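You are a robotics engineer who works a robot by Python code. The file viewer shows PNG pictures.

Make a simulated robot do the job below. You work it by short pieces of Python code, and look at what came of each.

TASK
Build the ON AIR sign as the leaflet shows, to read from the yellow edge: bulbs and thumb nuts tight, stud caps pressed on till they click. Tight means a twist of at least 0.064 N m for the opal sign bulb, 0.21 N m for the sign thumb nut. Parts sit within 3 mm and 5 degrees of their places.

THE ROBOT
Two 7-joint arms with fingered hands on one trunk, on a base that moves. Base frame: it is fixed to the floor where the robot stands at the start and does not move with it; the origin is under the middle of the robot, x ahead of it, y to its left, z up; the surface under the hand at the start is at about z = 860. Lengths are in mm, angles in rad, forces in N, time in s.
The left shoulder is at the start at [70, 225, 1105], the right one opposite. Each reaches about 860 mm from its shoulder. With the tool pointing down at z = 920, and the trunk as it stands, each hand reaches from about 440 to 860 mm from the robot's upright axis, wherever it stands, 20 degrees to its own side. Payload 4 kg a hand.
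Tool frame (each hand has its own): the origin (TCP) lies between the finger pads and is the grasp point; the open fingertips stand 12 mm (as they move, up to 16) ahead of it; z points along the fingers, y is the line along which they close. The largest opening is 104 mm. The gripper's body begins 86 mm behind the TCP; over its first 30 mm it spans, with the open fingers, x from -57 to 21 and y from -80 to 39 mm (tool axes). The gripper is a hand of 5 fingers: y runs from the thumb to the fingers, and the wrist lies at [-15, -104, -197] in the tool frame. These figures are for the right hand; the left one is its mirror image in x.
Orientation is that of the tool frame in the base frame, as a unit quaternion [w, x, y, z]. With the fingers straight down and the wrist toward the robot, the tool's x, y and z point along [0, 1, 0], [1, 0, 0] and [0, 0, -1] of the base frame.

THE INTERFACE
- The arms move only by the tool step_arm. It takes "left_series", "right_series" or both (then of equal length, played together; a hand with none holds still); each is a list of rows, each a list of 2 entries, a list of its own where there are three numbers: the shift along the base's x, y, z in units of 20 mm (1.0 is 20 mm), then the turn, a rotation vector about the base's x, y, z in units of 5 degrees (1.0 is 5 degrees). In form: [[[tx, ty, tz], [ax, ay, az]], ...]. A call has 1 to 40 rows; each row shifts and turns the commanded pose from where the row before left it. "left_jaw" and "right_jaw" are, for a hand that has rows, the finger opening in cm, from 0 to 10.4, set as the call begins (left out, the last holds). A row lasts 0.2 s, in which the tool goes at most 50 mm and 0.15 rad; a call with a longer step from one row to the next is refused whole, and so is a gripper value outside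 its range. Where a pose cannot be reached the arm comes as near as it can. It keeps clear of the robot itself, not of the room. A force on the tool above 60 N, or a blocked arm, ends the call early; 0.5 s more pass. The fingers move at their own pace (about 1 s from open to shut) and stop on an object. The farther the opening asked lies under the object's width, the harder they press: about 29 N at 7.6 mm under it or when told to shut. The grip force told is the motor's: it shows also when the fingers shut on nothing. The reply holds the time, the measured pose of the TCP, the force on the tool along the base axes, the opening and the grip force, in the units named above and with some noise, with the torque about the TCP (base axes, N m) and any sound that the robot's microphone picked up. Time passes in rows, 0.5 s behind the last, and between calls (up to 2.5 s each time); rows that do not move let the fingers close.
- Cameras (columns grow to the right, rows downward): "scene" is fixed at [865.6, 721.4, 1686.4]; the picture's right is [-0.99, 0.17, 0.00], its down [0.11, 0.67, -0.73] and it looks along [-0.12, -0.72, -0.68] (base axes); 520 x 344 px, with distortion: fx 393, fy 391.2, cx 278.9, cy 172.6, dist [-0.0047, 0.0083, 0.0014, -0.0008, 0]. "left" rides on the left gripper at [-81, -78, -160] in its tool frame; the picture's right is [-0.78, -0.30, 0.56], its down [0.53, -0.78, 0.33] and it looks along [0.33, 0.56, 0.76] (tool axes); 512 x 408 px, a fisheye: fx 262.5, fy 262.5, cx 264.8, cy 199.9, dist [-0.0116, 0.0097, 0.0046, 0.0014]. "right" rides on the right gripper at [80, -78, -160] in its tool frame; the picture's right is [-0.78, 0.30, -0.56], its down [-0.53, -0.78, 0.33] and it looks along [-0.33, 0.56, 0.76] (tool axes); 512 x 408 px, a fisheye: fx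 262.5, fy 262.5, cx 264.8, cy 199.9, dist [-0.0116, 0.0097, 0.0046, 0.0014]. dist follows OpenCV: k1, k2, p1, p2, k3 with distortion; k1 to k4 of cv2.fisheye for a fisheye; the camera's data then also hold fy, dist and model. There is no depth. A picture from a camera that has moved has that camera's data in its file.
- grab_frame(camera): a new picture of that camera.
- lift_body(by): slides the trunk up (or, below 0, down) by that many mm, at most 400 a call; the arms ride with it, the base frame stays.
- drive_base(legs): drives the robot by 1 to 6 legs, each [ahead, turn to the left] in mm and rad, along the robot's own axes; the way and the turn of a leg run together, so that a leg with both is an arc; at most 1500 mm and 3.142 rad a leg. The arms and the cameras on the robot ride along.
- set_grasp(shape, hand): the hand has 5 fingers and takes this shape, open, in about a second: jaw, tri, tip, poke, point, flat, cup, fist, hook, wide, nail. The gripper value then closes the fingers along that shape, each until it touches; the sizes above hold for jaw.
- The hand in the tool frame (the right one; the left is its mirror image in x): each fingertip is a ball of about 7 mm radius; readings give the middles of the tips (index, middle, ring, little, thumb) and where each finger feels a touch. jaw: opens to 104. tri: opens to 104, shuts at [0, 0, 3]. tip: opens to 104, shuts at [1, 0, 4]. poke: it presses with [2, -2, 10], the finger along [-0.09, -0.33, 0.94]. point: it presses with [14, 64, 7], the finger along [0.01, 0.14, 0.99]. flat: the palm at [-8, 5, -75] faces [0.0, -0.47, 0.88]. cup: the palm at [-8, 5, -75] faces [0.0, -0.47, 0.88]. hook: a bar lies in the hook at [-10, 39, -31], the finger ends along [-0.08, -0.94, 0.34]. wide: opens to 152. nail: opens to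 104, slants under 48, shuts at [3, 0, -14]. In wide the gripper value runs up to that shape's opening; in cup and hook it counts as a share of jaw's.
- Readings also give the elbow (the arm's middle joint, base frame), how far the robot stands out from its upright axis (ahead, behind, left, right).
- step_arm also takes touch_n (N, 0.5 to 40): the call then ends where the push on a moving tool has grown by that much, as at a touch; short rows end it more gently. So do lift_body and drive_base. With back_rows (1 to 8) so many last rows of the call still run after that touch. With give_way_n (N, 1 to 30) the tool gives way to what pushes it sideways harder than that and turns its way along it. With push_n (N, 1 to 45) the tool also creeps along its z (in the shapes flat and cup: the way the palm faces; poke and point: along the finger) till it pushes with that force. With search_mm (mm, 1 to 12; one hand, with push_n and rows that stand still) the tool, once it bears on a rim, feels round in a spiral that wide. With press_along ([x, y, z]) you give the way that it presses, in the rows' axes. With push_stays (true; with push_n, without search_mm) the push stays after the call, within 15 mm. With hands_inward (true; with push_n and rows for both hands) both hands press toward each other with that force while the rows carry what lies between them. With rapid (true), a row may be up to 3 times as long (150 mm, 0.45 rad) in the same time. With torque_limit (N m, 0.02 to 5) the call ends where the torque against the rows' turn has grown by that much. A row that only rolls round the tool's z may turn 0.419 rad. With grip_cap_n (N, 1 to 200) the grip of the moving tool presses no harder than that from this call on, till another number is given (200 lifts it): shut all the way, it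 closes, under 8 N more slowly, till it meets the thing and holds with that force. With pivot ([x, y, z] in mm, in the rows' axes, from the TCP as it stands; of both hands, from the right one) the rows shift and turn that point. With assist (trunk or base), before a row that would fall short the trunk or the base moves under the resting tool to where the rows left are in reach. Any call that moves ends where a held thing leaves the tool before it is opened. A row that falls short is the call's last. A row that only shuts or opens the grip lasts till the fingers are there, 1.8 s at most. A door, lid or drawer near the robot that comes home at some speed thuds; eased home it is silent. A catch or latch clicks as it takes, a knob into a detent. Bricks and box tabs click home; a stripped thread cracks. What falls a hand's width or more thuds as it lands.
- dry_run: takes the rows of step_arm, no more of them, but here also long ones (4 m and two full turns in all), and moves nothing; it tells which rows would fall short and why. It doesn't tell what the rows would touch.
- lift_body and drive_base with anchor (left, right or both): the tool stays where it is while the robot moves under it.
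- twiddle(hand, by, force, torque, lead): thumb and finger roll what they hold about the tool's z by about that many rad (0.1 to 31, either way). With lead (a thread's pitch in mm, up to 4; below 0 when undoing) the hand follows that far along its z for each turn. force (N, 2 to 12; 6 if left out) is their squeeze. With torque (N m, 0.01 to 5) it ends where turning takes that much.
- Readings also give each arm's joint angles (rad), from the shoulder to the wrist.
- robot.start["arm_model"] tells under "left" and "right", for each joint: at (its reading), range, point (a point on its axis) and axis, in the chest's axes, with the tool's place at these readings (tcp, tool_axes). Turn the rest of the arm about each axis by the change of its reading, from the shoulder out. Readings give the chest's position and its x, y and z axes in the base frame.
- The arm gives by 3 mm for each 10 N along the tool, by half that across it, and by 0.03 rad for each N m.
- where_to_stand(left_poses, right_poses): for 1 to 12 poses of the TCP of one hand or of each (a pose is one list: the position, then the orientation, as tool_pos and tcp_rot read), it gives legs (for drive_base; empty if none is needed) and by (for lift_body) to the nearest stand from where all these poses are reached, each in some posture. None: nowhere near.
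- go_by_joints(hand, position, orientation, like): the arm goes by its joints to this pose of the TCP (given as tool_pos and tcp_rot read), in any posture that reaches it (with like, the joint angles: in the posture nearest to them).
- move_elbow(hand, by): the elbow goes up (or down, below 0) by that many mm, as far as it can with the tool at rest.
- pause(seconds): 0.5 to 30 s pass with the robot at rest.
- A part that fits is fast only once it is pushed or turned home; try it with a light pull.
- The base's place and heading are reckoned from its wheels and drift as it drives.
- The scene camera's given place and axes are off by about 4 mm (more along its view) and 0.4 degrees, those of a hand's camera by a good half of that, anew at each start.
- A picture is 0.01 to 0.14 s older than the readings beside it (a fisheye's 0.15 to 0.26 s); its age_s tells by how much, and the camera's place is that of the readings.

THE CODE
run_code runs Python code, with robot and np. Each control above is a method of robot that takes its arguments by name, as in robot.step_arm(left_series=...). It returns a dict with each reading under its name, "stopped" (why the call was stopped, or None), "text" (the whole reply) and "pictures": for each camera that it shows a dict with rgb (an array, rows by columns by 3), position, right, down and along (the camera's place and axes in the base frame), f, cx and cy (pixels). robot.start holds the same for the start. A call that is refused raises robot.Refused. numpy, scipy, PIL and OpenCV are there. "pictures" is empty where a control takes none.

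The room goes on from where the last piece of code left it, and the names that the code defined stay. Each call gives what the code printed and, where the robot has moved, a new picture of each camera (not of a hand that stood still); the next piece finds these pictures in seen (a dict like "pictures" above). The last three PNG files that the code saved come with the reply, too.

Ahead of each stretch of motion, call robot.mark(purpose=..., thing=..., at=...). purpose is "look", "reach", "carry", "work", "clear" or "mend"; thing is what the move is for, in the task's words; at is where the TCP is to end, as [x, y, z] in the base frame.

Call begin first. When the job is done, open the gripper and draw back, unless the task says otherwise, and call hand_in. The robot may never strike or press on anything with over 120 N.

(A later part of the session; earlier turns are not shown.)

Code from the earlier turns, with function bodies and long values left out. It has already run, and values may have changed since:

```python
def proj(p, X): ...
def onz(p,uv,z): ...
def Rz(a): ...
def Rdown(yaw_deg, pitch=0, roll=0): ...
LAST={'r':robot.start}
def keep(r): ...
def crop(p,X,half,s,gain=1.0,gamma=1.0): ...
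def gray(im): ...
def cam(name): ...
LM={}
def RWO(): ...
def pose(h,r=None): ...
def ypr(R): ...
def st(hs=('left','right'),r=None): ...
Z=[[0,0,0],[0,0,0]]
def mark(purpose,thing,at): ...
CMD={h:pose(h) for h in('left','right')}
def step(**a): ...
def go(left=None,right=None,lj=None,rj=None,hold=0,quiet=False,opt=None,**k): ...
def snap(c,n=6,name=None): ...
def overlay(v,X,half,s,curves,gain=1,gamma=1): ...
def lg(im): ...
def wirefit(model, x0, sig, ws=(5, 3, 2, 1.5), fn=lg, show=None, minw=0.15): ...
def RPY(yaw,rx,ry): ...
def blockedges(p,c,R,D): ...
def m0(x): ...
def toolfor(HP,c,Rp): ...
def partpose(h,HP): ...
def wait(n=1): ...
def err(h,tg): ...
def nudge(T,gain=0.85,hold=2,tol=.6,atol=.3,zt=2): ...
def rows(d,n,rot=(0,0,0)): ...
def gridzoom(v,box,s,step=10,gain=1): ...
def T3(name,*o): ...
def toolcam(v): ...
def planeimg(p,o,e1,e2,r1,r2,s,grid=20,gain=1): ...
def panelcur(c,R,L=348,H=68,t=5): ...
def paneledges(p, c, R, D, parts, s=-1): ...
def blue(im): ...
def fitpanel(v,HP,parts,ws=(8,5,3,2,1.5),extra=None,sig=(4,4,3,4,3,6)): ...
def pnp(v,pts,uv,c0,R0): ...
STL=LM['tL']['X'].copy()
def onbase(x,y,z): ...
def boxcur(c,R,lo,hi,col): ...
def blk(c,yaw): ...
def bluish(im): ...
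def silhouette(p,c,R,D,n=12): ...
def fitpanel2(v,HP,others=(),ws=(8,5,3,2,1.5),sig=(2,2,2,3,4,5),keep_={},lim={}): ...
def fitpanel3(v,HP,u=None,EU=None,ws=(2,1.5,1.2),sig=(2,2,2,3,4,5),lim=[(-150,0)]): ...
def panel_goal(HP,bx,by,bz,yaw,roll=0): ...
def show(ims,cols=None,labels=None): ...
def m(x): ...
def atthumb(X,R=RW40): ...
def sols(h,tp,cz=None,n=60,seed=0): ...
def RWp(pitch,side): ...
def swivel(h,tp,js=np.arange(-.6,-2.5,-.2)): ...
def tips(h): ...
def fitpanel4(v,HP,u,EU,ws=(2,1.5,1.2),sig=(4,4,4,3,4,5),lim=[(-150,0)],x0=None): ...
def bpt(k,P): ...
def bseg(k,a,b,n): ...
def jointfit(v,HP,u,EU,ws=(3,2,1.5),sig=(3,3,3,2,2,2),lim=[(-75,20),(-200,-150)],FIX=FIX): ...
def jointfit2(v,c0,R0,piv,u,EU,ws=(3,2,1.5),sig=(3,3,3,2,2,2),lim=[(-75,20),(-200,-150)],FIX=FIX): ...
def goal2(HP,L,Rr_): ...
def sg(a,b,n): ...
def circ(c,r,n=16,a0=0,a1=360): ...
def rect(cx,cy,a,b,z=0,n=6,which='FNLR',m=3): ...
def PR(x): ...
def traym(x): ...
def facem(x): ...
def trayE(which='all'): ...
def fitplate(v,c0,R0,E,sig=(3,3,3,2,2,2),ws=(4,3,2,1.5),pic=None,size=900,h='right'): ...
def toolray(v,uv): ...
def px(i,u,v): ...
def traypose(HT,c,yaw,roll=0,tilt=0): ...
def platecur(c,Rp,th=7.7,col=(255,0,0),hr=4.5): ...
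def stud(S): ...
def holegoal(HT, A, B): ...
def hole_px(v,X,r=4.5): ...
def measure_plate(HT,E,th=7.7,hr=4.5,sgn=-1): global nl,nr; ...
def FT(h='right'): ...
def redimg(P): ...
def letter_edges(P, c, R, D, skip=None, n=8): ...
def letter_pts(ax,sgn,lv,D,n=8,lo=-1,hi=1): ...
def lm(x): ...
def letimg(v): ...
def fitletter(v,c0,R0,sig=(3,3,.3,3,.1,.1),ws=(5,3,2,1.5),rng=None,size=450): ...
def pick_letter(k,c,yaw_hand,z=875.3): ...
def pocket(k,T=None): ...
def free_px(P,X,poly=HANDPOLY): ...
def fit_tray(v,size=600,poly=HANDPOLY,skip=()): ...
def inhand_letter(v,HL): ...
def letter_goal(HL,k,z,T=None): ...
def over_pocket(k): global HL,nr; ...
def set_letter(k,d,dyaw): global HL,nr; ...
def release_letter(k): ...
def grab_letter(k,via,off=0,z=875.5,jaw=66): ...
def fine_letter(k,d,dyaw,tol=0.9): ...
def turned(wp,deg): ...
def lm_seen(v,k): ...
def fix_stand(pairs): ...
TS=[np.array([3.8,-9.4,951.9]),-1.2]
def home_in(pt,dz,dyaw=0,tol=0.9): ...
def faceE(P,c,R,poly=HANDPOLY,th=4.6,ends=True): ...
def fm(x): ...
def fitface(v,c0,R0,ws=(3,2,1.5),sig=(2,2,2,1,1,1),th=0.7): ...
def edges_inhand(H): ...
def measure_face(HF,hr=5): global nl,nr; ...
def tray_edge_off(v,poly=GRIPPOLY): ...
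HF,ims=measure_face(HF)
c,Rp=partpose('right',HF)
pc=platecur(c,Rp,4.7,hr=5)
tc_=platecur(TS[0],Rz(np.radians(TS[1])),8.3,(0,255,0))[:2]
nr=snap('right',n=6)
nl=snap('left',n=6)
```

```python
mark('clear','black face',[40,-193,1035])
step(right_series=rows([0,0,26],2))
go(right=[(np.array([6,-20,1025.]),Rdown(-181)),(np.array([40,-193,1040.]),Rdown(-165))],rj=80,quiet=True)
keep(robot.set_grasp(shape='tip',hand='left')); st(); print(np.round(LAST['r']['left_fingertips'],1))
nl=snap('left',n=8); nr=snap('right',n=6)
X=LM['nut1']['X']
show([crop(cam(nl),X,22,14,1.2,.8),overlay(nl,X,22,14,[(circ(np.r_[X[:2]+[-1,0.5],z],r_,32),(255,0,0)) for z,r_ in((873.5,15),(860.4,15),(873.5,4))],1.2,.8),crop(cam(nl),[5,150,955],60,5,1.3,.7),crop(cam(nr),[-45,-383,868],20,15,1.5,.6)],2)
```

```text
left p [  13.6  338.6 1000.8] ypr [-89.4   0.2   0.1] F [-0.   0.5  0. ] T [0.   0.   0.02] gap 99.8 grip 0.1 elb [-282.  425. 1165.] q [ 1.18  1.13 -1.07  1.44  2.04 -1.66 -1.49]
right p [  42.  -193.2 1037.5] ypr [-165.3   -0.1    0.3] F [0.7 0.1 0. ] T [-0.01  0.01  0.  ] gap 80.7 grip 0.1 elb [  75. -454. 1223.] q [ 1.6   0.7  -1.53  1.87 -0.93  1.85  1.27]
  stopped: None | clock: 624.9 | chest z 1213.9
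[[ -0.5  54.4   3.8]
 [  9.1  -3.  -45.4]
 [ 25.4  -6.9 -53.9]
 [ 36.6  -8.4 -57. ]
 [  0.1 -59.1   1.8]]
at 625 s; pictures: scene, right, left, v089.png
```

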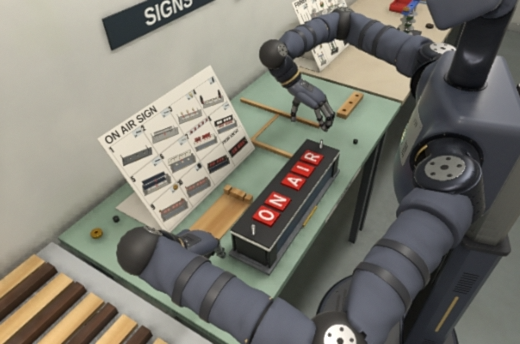

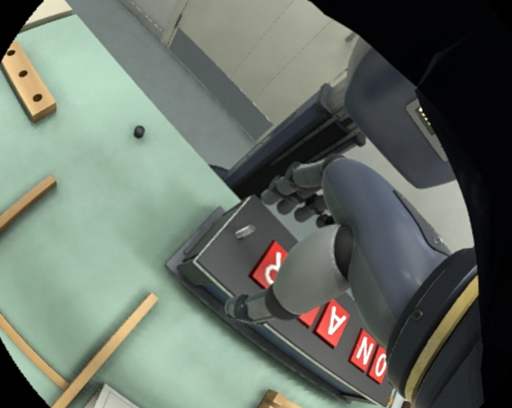

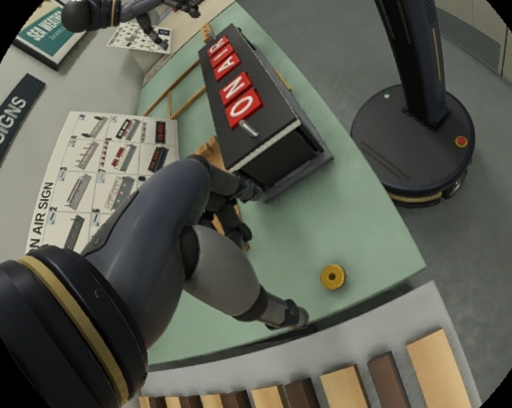

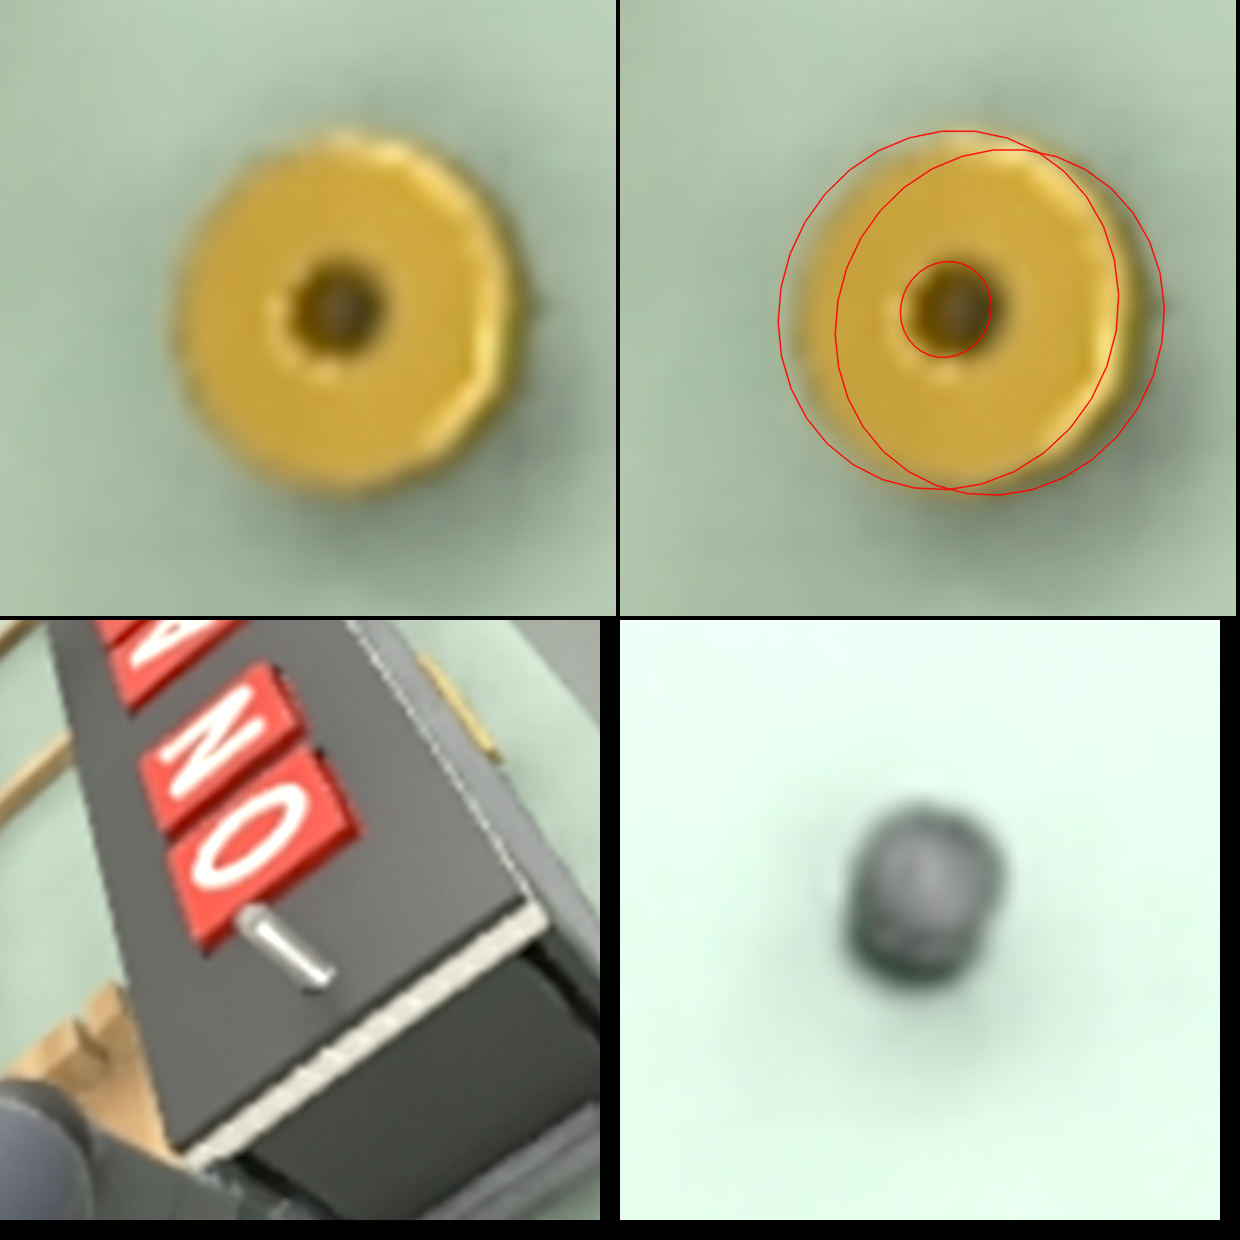

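```python
Rn=Rdown(-89.4)
mark('reach','thumb nut',[15.8,347.5,872])
go(left=[(np.array([15.8,347.5,915.]),Rn),(np.array([15.8,347.5,898.]),Rn)],lj=44,hold=3); wait()
nl=snap('left',n=6)
def brassimg(v):
    P=dict(cam(v)); a=P['rgb'].astype(np.float32); P['rgb']=np.repeat(np.clip(((a[...,0]+a[...,1]*.3-a[...,2]*1.3)/(a.sum(2)+40))*330+60,0,255).astype(np.uint8)[...,None],3,2); return P
X=np.array([15.8,347.5,873.5])
show([crop(cam(nl),X,32,10,1.2,.8),overlay(nl,X,32,10,[(circ(np.r_[X[:2],z],r_,32),(255,0,0)) for z,r_ in((873.5,14.7),(860.4,14.7),(873.5,4))],1.2,.8),crop(brassimg(nl),X,32,10)],2)
```

```text
left p [ 16.4 348.1 898.2] ypr [-89.4   0.2   0.1] F [ 0.1 -0.8 -0.5] T [-0.01 -0.01 -0.02] gap 43.4 grip 0.0 elb [-275.  418. 1132.] q [ 1.02  1.09 -1.13  1.33  2.   -1.51 -1.68]
  stopped: None | clock: 626.6 | left_mean force: [0.15, -0.06, -0.18] | right_mean force: [0.09, -0.23, 0.04] | left joints allow a turn about the tool's z of: [1.745, -4.014] | chest z 1217.0
at 627 s; pictures: scene, left, v090.png
```

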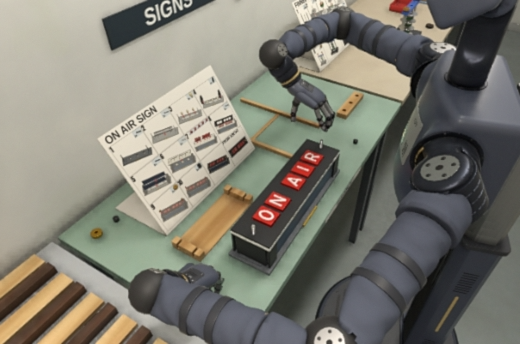

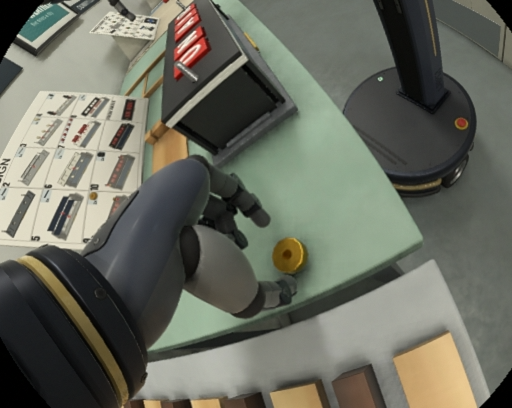

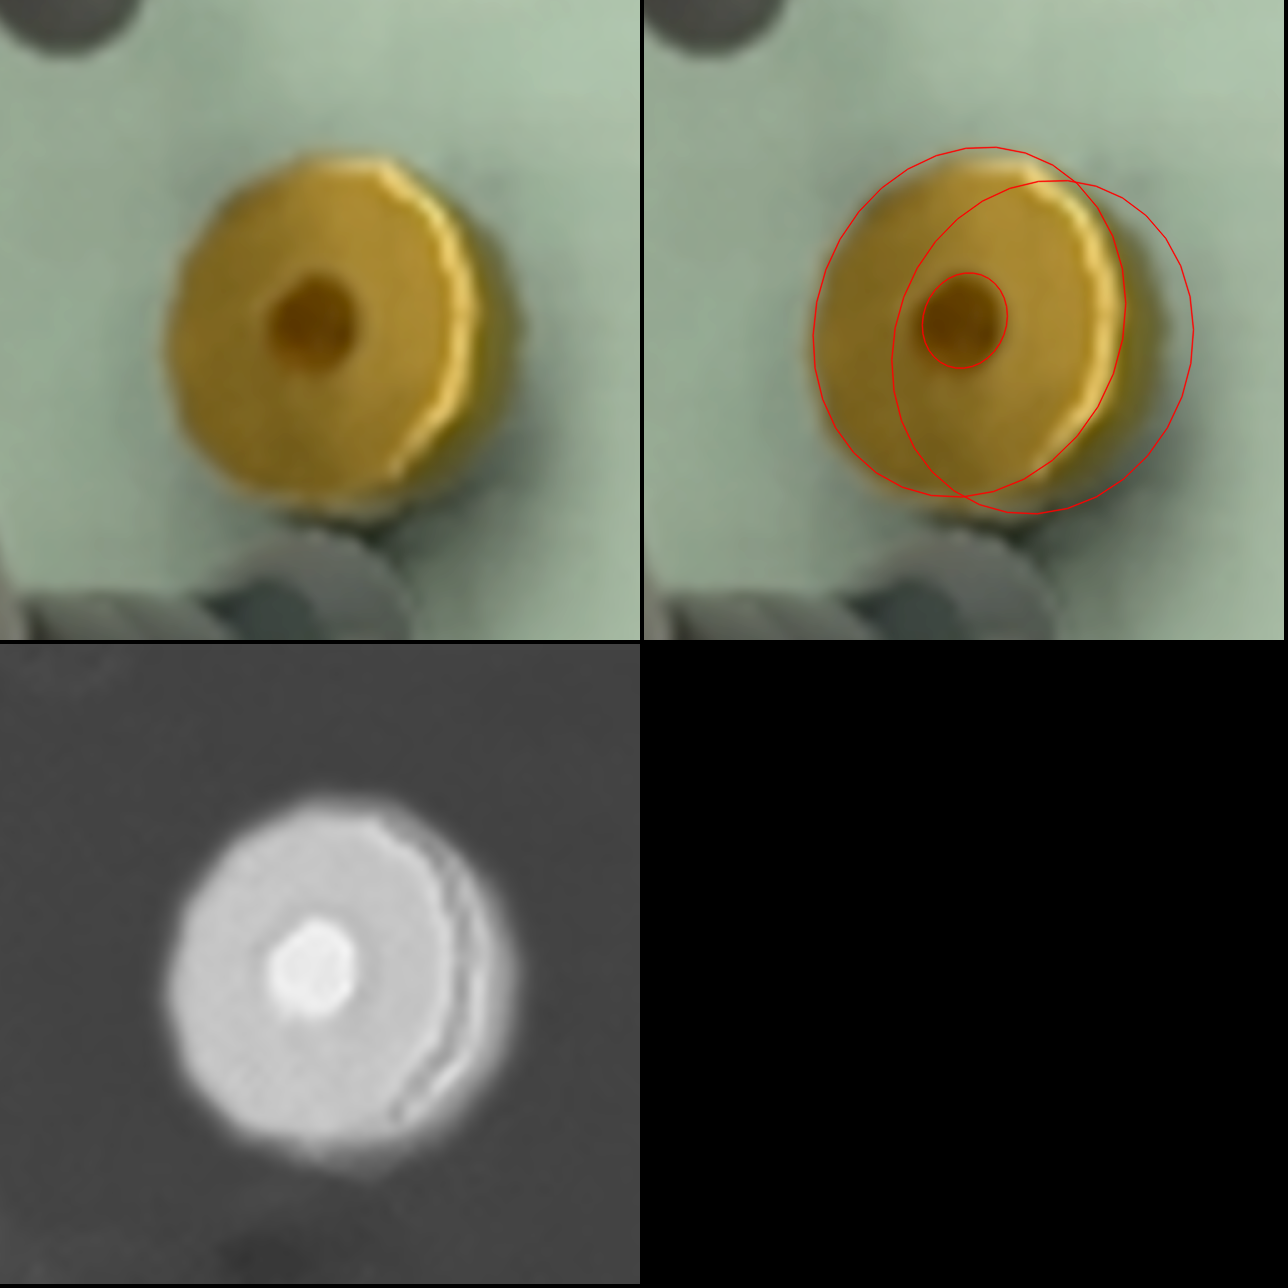

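```python
def hole_dark(v,X,rad=7):
    P=cam(v); u=proj(P,X); g=gray(P['rgb']).astype(float); m_=u.copy()
    for it in range(4):
        u0=np.round(m_).astype(int); n=rad+2; a=g[u0[1]-n:u0[1]+n+1,u0[0]-n:u0[0]+n+1]; yy,xx=np.mgrid[-n:n+1,-n:n+1]; rr=np.hypot(xx+u0[0]-m_[0],yy+u0[1]-m_[1])
        bg=np.median(a[(rr>rad)&(rr<rad+2)]); lo=np.percentile(a[rr<rad],15); w_=np.clip((bg-a)/(bg-lo),0,1); w_=np.clip((w_-.2)/.6,0,1)*(rr<=rad)
        m_=np.array([(w_*xx).sum(),(w_*yy).sum()])/w_.sum()+u0
    return m_
NZ=874.0
cN=onz(cam(nl),hole_dark(nl,np.r_[16,348,NZ]),NZ); print(cN, 'cmd-pose',CMD['left'][0]-pose('left')[0])
e=cN-pose('left')[0]
r=step(left_series=rows([e[0]*.6,e[1]*.6,-9],1)+rows([0,0,872.6-pose('left')[0][2]+9],4)+[Z],touch_n=3); st('left'); print(tips('left')[[0,4]])
if pose('left')[0][2]<875:
    r=step(left_series=[Z]*3,left_jaw=1.5,grip_cap_n=10); st('left'); print(tips('left')[[0,4]])
    LM['nut1']['gone']=True
    nl=snap('left',n=4); cN=onz(cam(nl),hole_dark(nl,np.r_[pose('left')[0][:2],NZ],8),NZ); p,R=pose('left'); HN=R.T@(cN-p); print('nut top in hand',np.round(HN,1))
    show([crop(cam(nl),cN,40,8,1.2,.8)])
```

```text
[ 16.69316973 347.89849393 874.        ] cmd-pose [-0.55037987 -0.6035721  -0.3       ]
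left p [ 16.6 347.4 872.3] ypr [-89.4   0.2   0.1] F [0.3 0.3 0.7] T [-0.04  0.    0.  ] gap 43.4 grip 0.0 elb [-271.  412. 1122.] q [ 0.98  1.06 -1.14  1.29  1.98 -1.48 -1.71]
  stopped: None | clock: 628.7 | left joints allow a turn about the tool's z of: [1.571, -4.189] | chest z 1217.0
[[ 16.9 319.1 868. ]
 [ 16.4 378.  869.5]]
left p [ 16.5 347.6 872.4] ypr [-89.4   0.2   0.1] F [-0.2  1.  -0.2] T [-0.   -0.01 -0.02] gap 24.7 grip 9.7 elb [-271.  412. 1122.] q [ 0.98  1.06 -1.14  1.29  1.98 -1.48 -1.71]
  stopped: None | clock: 630.2 | left_mean force: [-0.21, 0.17, 0.18] | left_touch: [[-0.2, 15.4, 4.1], -, -, -, [-0.3, -13.6, 2.2]] | right_mean force: [-0.15, -0.07, 0.16] | left joints allow a turn about the tool's z of: [1.571, -4.189] | chest z 1217.0
[[ 16.2 328.1 868.5]
 [ 15.7 368.1 868.9]]
nut top in hand [-0.5  1.  -1.6]
at 630 s; pictures: scene, left, v091.png
```

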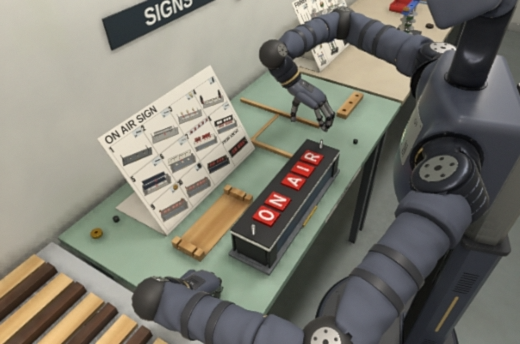

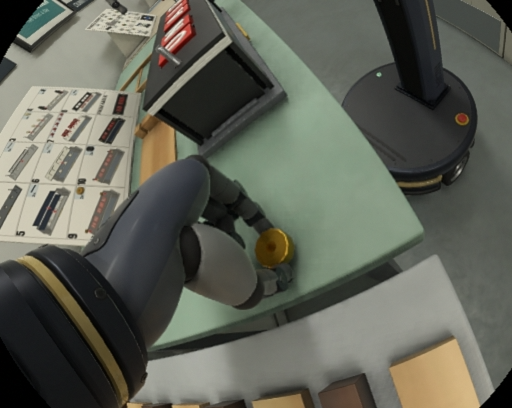

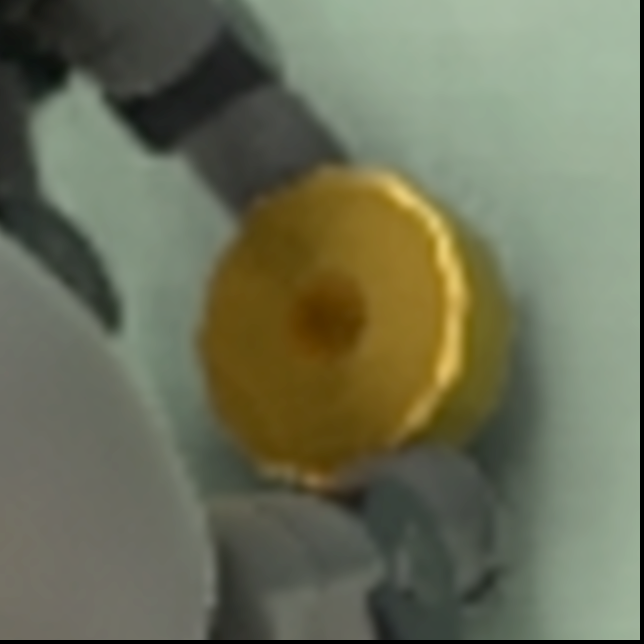

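```python
pN=np.r_[STL[:2],1006]-np.r_[(Rn@HN)[:2],0]
mark('carry','thumb nut',pN+[0,0,-12])
go(left=[(np.array([16,345,950.]),Rn),(np.array([12,270,1018.]),Rn),(pN+[0,10,14],Rn),(pN,Rn)],hold=3,blend=30); wait()
def nut_view(S):
    global nl,HN
    nl=snap('left',n=6); p,R=pose('left'); X=p+R@HN; cN=onz(cam(nl),hole_dark(nl,X,8),X[2]); print('nut top',np.round(cN,1),'in hand',np.round(R.T@(cN-p),1),'cmd-pose',np.round(CMD['left'][0]-p,1))
    cur=[(circ(np.r_[cN[:2],cN[2]+z],r_,32),(255,0,0)) for z,r_ in((0,14.6),(-10,14.6),(0,4))]+[(circ(np.r_[S[:2],z],3.8),(255,0,255)) for z in(985,970,957)]
    return cN,[crop(cam(nl),np.r_[S[:2],985],42,7.5,1.3,.7),overlay(nl,np.r_[S[:2],985],42,7.5,cur,1.3,.7)]
cN,ims=nut_view(STL); show(ims,2)
```

```text
left p [   7.7  173.3 1006.5] ypr [-89.4   0.2   0.1] F [-0.4 -0.7 -0.3] T [-0.02  0.01  0.02] gap 24.6 grip 9.6 elb [-257.  414. 1151.] q [ 1.18  1.04 -1.11  1.88  1.98 -1.4  -1.03]
  stopped: None | clock: 632.9 | left_mean force: [-0.38, -0.12, -0.82] | left_touch: [[-0.1, 15.0, 4.3], -, -, -, [0.5, -14.6, 3.2]] | right_mean force: [-0.03, -0.06, -0.16] | left joints allow a turn about the tool's z of: [2.443, -3.316] | chest z 1214.4
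nut top [   7.3  173.  1008.1] in hand [-0.4  0.4 -1.6] cmd-pose [-0.6  2.  -0.5]
at 633 s; pictures: scene, left, v092.png
```

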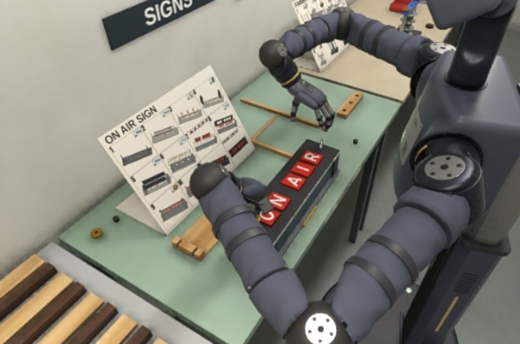

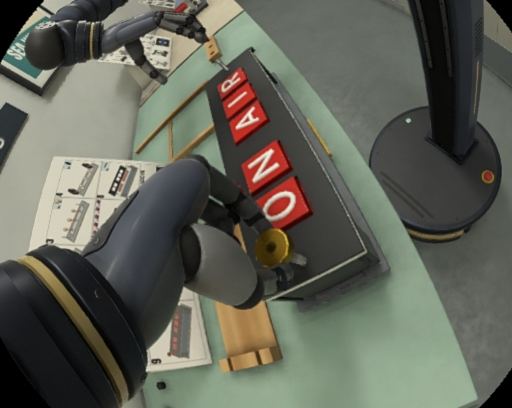

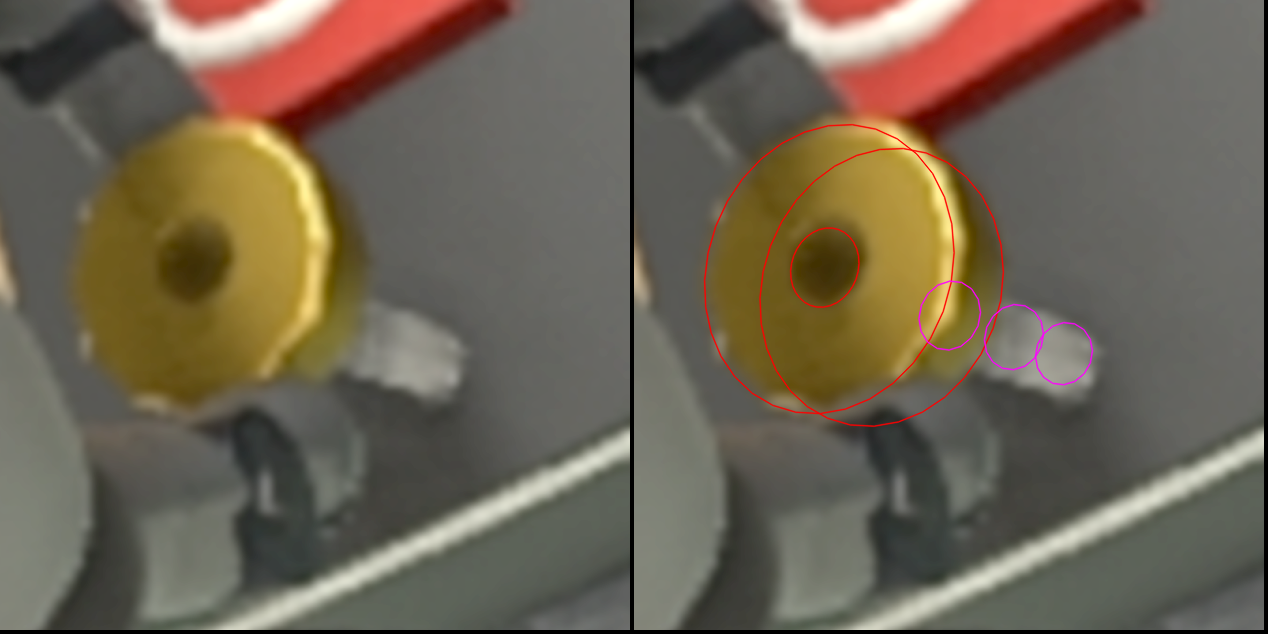

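```python
def home2(h,pt,dz,tol=0.8):
    for i in range(3):
        e=pt-pose(h)[0][:2]
        if i>0 and np.abs(e).max()<tol: break
        c_=pt-CMD[h][0][:2]
        m_=np.where(np.abs(e)<tol*.7,0,np.sign(e)*np.maximum(0.5,np.minimum(np.abs(e)*.7,np.abs(c_)*.7+.4)))
        step(**{h+'_series':rows([m_[0],m_[1],dz if i==0 else 0],1)+[Z]*2})
        print('err',np.round(pt-pose(h)[0][:2],1),'z',pose(h)[0][2],'cmd-pose',np.round(CMD[h][0]-pose(h)[0],1))
    return pt-pose(h)[0][:2]
pt=pose('left')[0][:2]+np.array([7.1,175.0])-cN[:2]
e=home2('left',pt,-5)
if np.abs(e).max()<1.2:
    r=step(left_series=rows([0,0,-14],7)+[Z],touch_n=2); st('left')
    cN,ims=nut_view(STL); show(ims,2)
```

```text
err [0.8 0.8] z 1001.4 cmd-pose [ 0.4  1.3 -0.4]
err [-1.8 -0.3] z 999.8 cmd-pose [-1.7  0.8  1.2]
err [0.3 0.2] z 1000.1 cmd-pose [-0.   1.3  0.9]
left p [  8.5 175.9 988.1] ypr [-89.4   0.2   0.1] F [ 0.5  0.2 -0.7] T [0.01 0.01 0.  ] gap 24.7 grip 10.0 elb [-262.  416. 1148.] q [ 1.14  1.05 -1.12  1.87  1.96 -1.38 -1.07]
  stopped: None | clock: 637.5 | left_touch: [[0.6, 15.4, 4.2], -, -, -, [0.4, -15.0, 2.9]] | left joints allow a turn about the tool's z of: [2.443, -3.316] | chest z 1214.4
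nut top [  8.2 175.2 989.7] in hand [-0.3  0.7 -1.6] cmd-pose [-1.4  0.6 -1.1]
at 638 s; pictures: scene, left, v093.png
```

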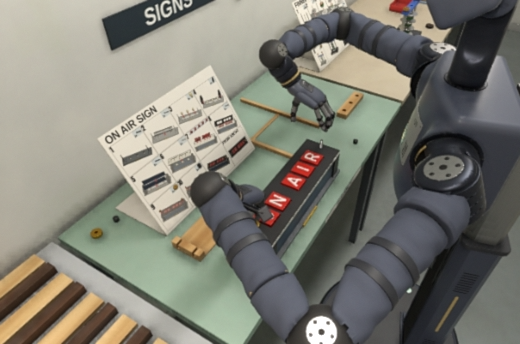

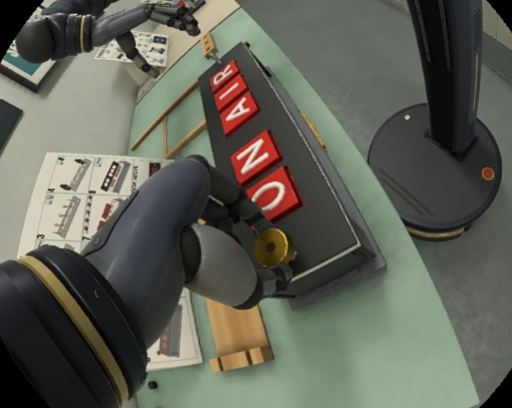

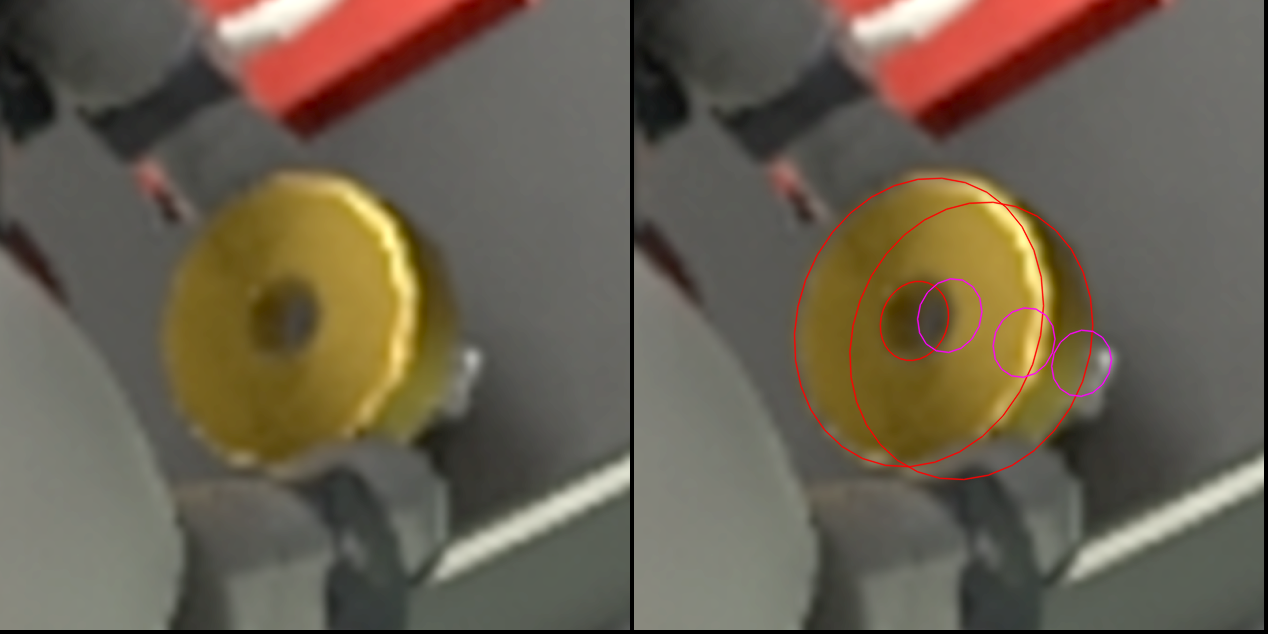

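```python
r=step(left_series=rows([-0.3,0,-20],10)+[Z],touch_n=2); st('left'); print(LAST['r']['text'].split('\n')[-1])
cN,ims=nut_view(STL); show(ims,2)
```

```text
left p [  6.7 175.2 975.9] ypr [-89.4   0.2   0.1] F [ 0.1 -0.2 -1.6] T [0.01 0.01 0.  ] gap 24.4 grip 10.0 elb [-259.  414. 1143.] q [ 1.12  1.05 -1.12  1.87  1.94 -1.36 -1.09]
  stopped: stopped in row 8 (left hand): the force on the tool changed by as much as was asked; the commanded pose now lies on the row's line, as far along as the tool got | clock: 639.5 | left_touch: [[0.0, 14.6, 2.9], -, -, -, [0.1, -13.9, 3.3]] | left joints allow a turn about the tool's z of: [2.443, -3.316] | stopped in row 8 (left hand): the force on the tool changed by as much as was asked; the commanded pose now lies on the row's line, as far along as the tool got | chest z 1214.3
stopped in row 8 (left hand): the force on the tool changed by as much as was asked; the commanded pose now lies on the row's line, as far along as the tool got
nut top [ 11.2 180.5 977.5] in hand [ 4.5 -5.2 -1.6] cmd-pose [0. 0. 0.]
at 640 s; pictures: scene, left, v094.png
```

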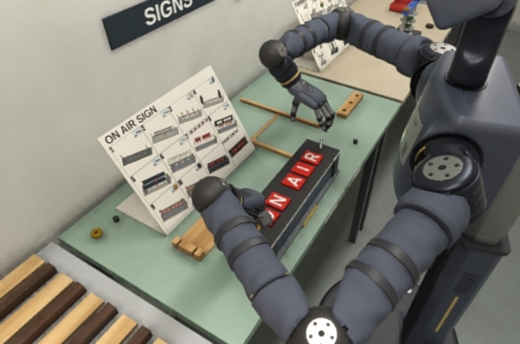

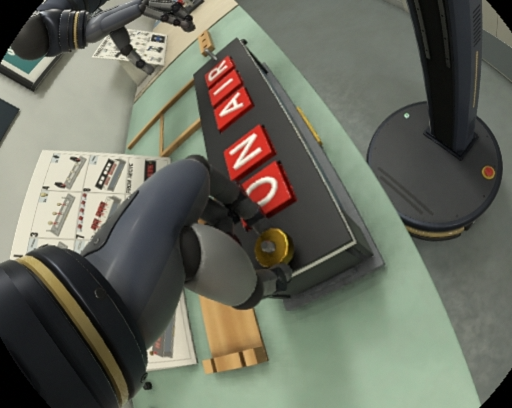

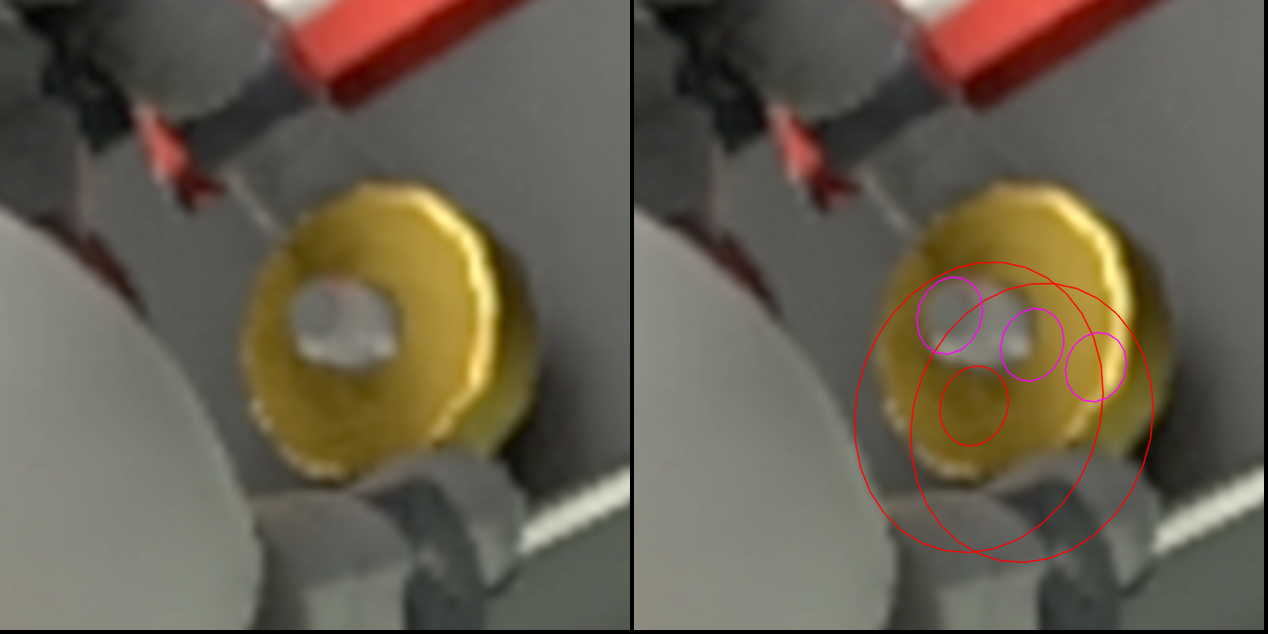

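```python
mark('work','thumb nut',pose('left')[0]+[0,0,-7])
r=keep(robot.twiddle(hand='left',by=12.6,force=6,torque=0.29,lead=2.0)); CMD['left']=pose('left'); st('left')
def nut_height(v,S,z0):
    # slide a ring along the stud's axis to match the nut's far rim
    P=brassimg(v); o=P['position']; a=np.degrees(np.arctan2(S[1]-o[1],S[0]-o[0]))
    E=[circ((0,0,0),14.6,14,a-85,a-20),circ((0,0,0),14.6,8,a+15,a+60)]
    x,sd,ims=wirefit(lambda x:[(P,e+[S[0]+x[1],S[1]+x[2],x[0]]) for e in E],[z0,0,0],[5,.15,.15],ws=(5,3,2,1.5),fn=gray,show=400,minw=.3); print('nut top z',round(x[0],1)); return x[0],ims
nl_0=nl; nl=snap('left',n=6); SL=np.array([6.7,174.6])
z0,i0=nut_height(nl_0,SL,977.5); z1,i1=nut_height(nl,SL,973)
show([crop(cam(nl),np.r_[SL,975],42,7.5,1.3,.7)]+i0+i1,3)
```

```text
left p [  7.5 176.2 972.2] ypr [-89.4   0.2   0.1] F [ 0.1 -0.1 -0.3] T [-0.01 -0.01 -0.02] gap 34.6 grip 0.1 elb [-257.  415. 1140.] q [ 1.11  1.04 -1.12  1.87  1.94 -1.36 -1.09]
  stopped: None | clock: 679.4 | fingers rolled: 12.549 | strokes: 20 | chest z 1214.3
nut top z 976.2
nut top z 972.5
at 679 s; pictures: scene, left, v095.png
```

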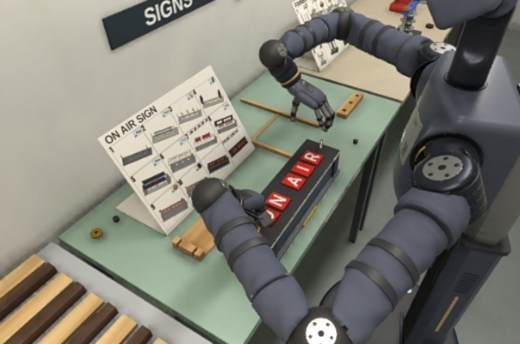

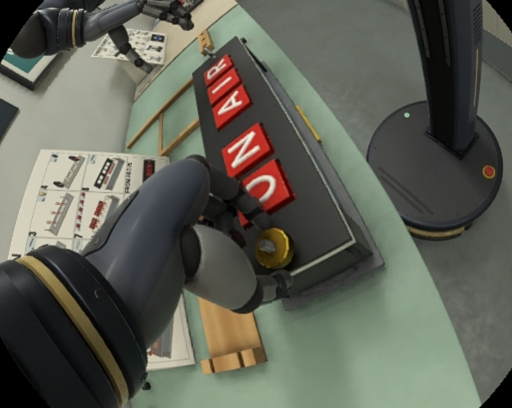

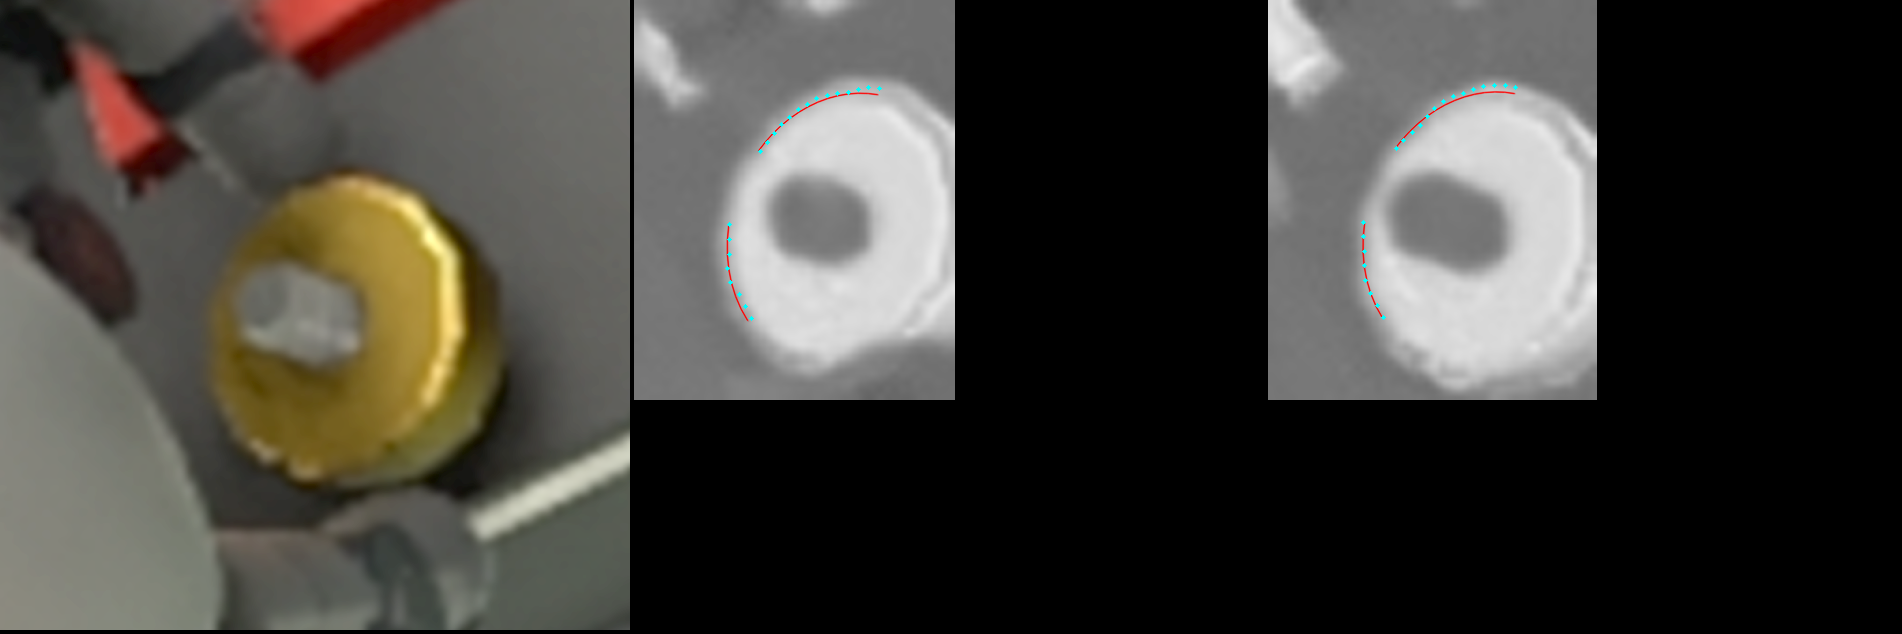

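```python
r=keep(robot.twiddle(hand='left',by=14,force=6,torque=0.29,lead=1.7)); CMD['left']=pose('left'); st('left')
nl=snap('left',n=6); z1,i1=nut_height(nl,SL,970)
show([crop(cam(nl),np.r_[SL,975],42,7.5,1.3,.7)]+i1,3)
```

```text
left p [ 11.8 161.4 970.7] ypr [-135.7    0.4   -0.1] F [0.6 7.6 5.6] T [-0.05  0.05 -0.13] gap 36.2 grip 0.1 elb [-168.  383. 1186.] q [ 1.47  0.8  -1.56  1.65  2.13 -1.66 -1.76]
  stopped: it turns too hard, or the strokes slip, at about 0.16 N m | clock: 737.7 | left_mean force: [4.21, 2.24, 4.96] | left_touch: [[5.4, 27.5, 8.7], -, -, -, -] | right_mean force: [-0.02, -0.03, 0.19] | fingers rolled: 9.669 | strokes: 14 | stopped: it turns too hard, or the strokes slip, at about 0.16 N m | chest z 1209.4
nut top z 972.8
at 738 s; pictures: scene, left, v096.png
```

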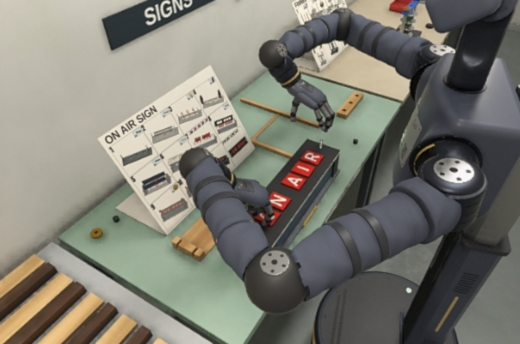

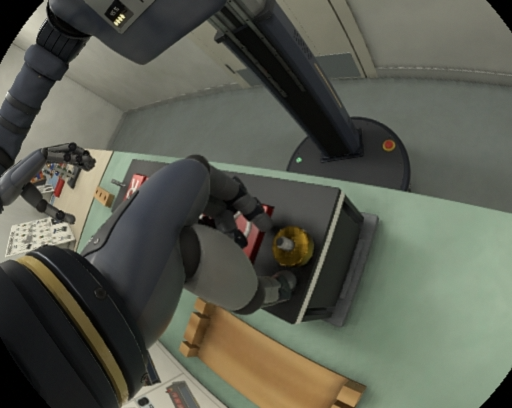

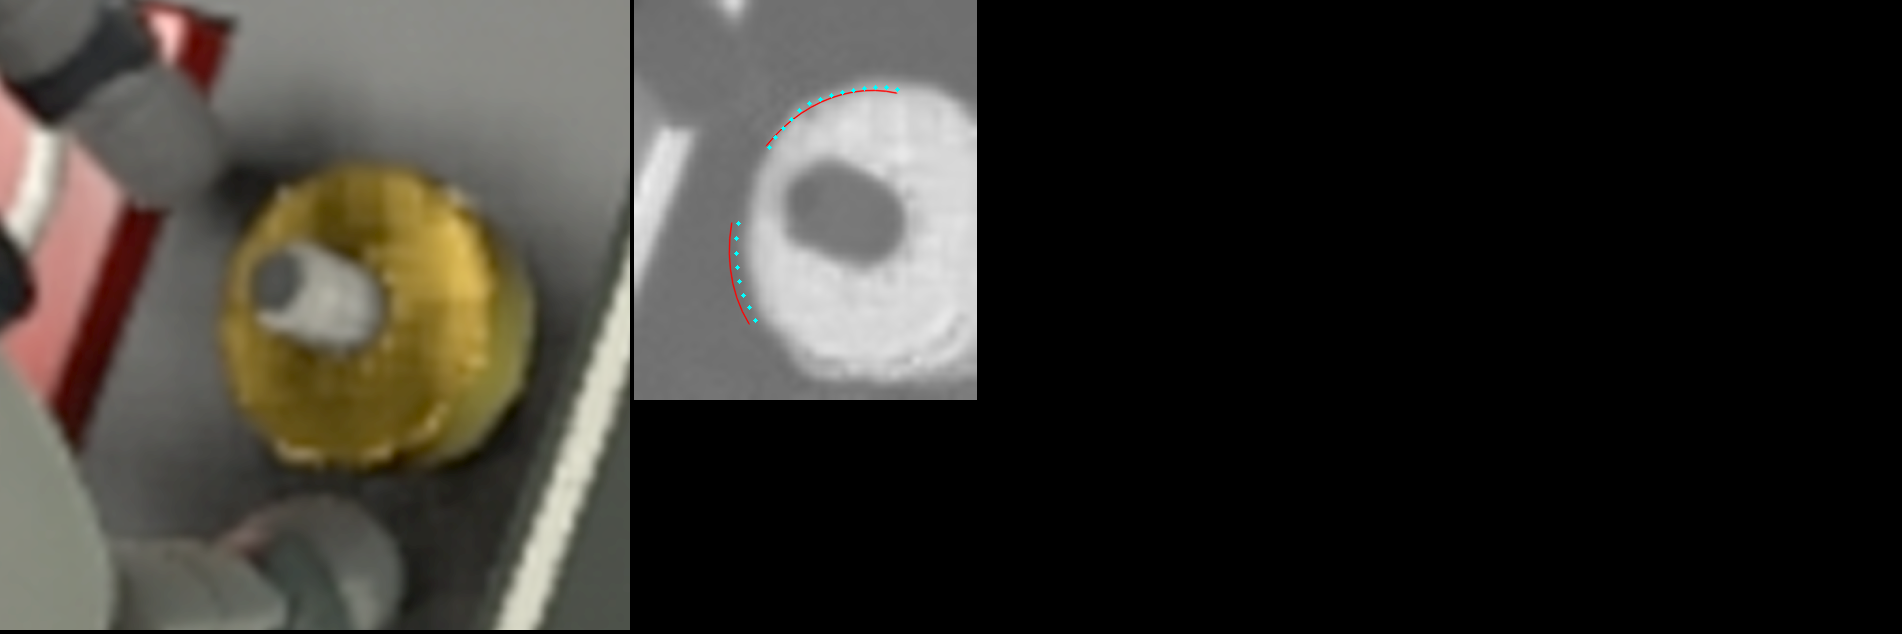

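```python
mark('clear','thumb nut',[6.7,174.6,998])
step(left_series=rows([-2,6,6],2)+rows([-2,4,18],2))
go(left=[(np.array([6.7,174.6,999.]),Rdown(-65))],hold=0,quiet=True)
keep(robot.set_grasp(shape='tri',hand='left')); st('left'); print(np.round(LAST['r']['left_fingertips'],1))
nl=snap('left',n=8)
cur=[(circ(np.r_[SL,z],r_,32),(255,0,0)) for z,r_ in((970.3,14.6),(960.5,14.6))]+[(circ(np.r_[SL,z],3.8),(255,0,255)) for z in(985,970.3)]
show([crop(cam(nl),np.r_[SL,970],36,9,1.3,.7),overlay(nl,np.r_[SL,970],36,9,cur,1.3,.7)],2)
```

```text
left p [  6.4 170.1 997. ] ypr [-65.1  -0.2   0.1] F [-0.1 -0.3 -0.2] T [ 0.02 -0.05  0.  ] gap 96.0 grip 0.0 elb [-290.  432. 1203.] q [ 1.55  1.2  -1.58  2.06  1.91 -1.   -0.65]
  stopped: None | clock: 742.8 | chest z 1207.8
[[ -8.1  57.7   3.1]
 [  8.3  54.8   5.5]
 [ 25.   -6.6 -55.8]
 [ 36.5  -8.6 -60.8]
 [  0.6 -58.6   1.7]]
at 743 s; pictures: scene, left, v097.png
```

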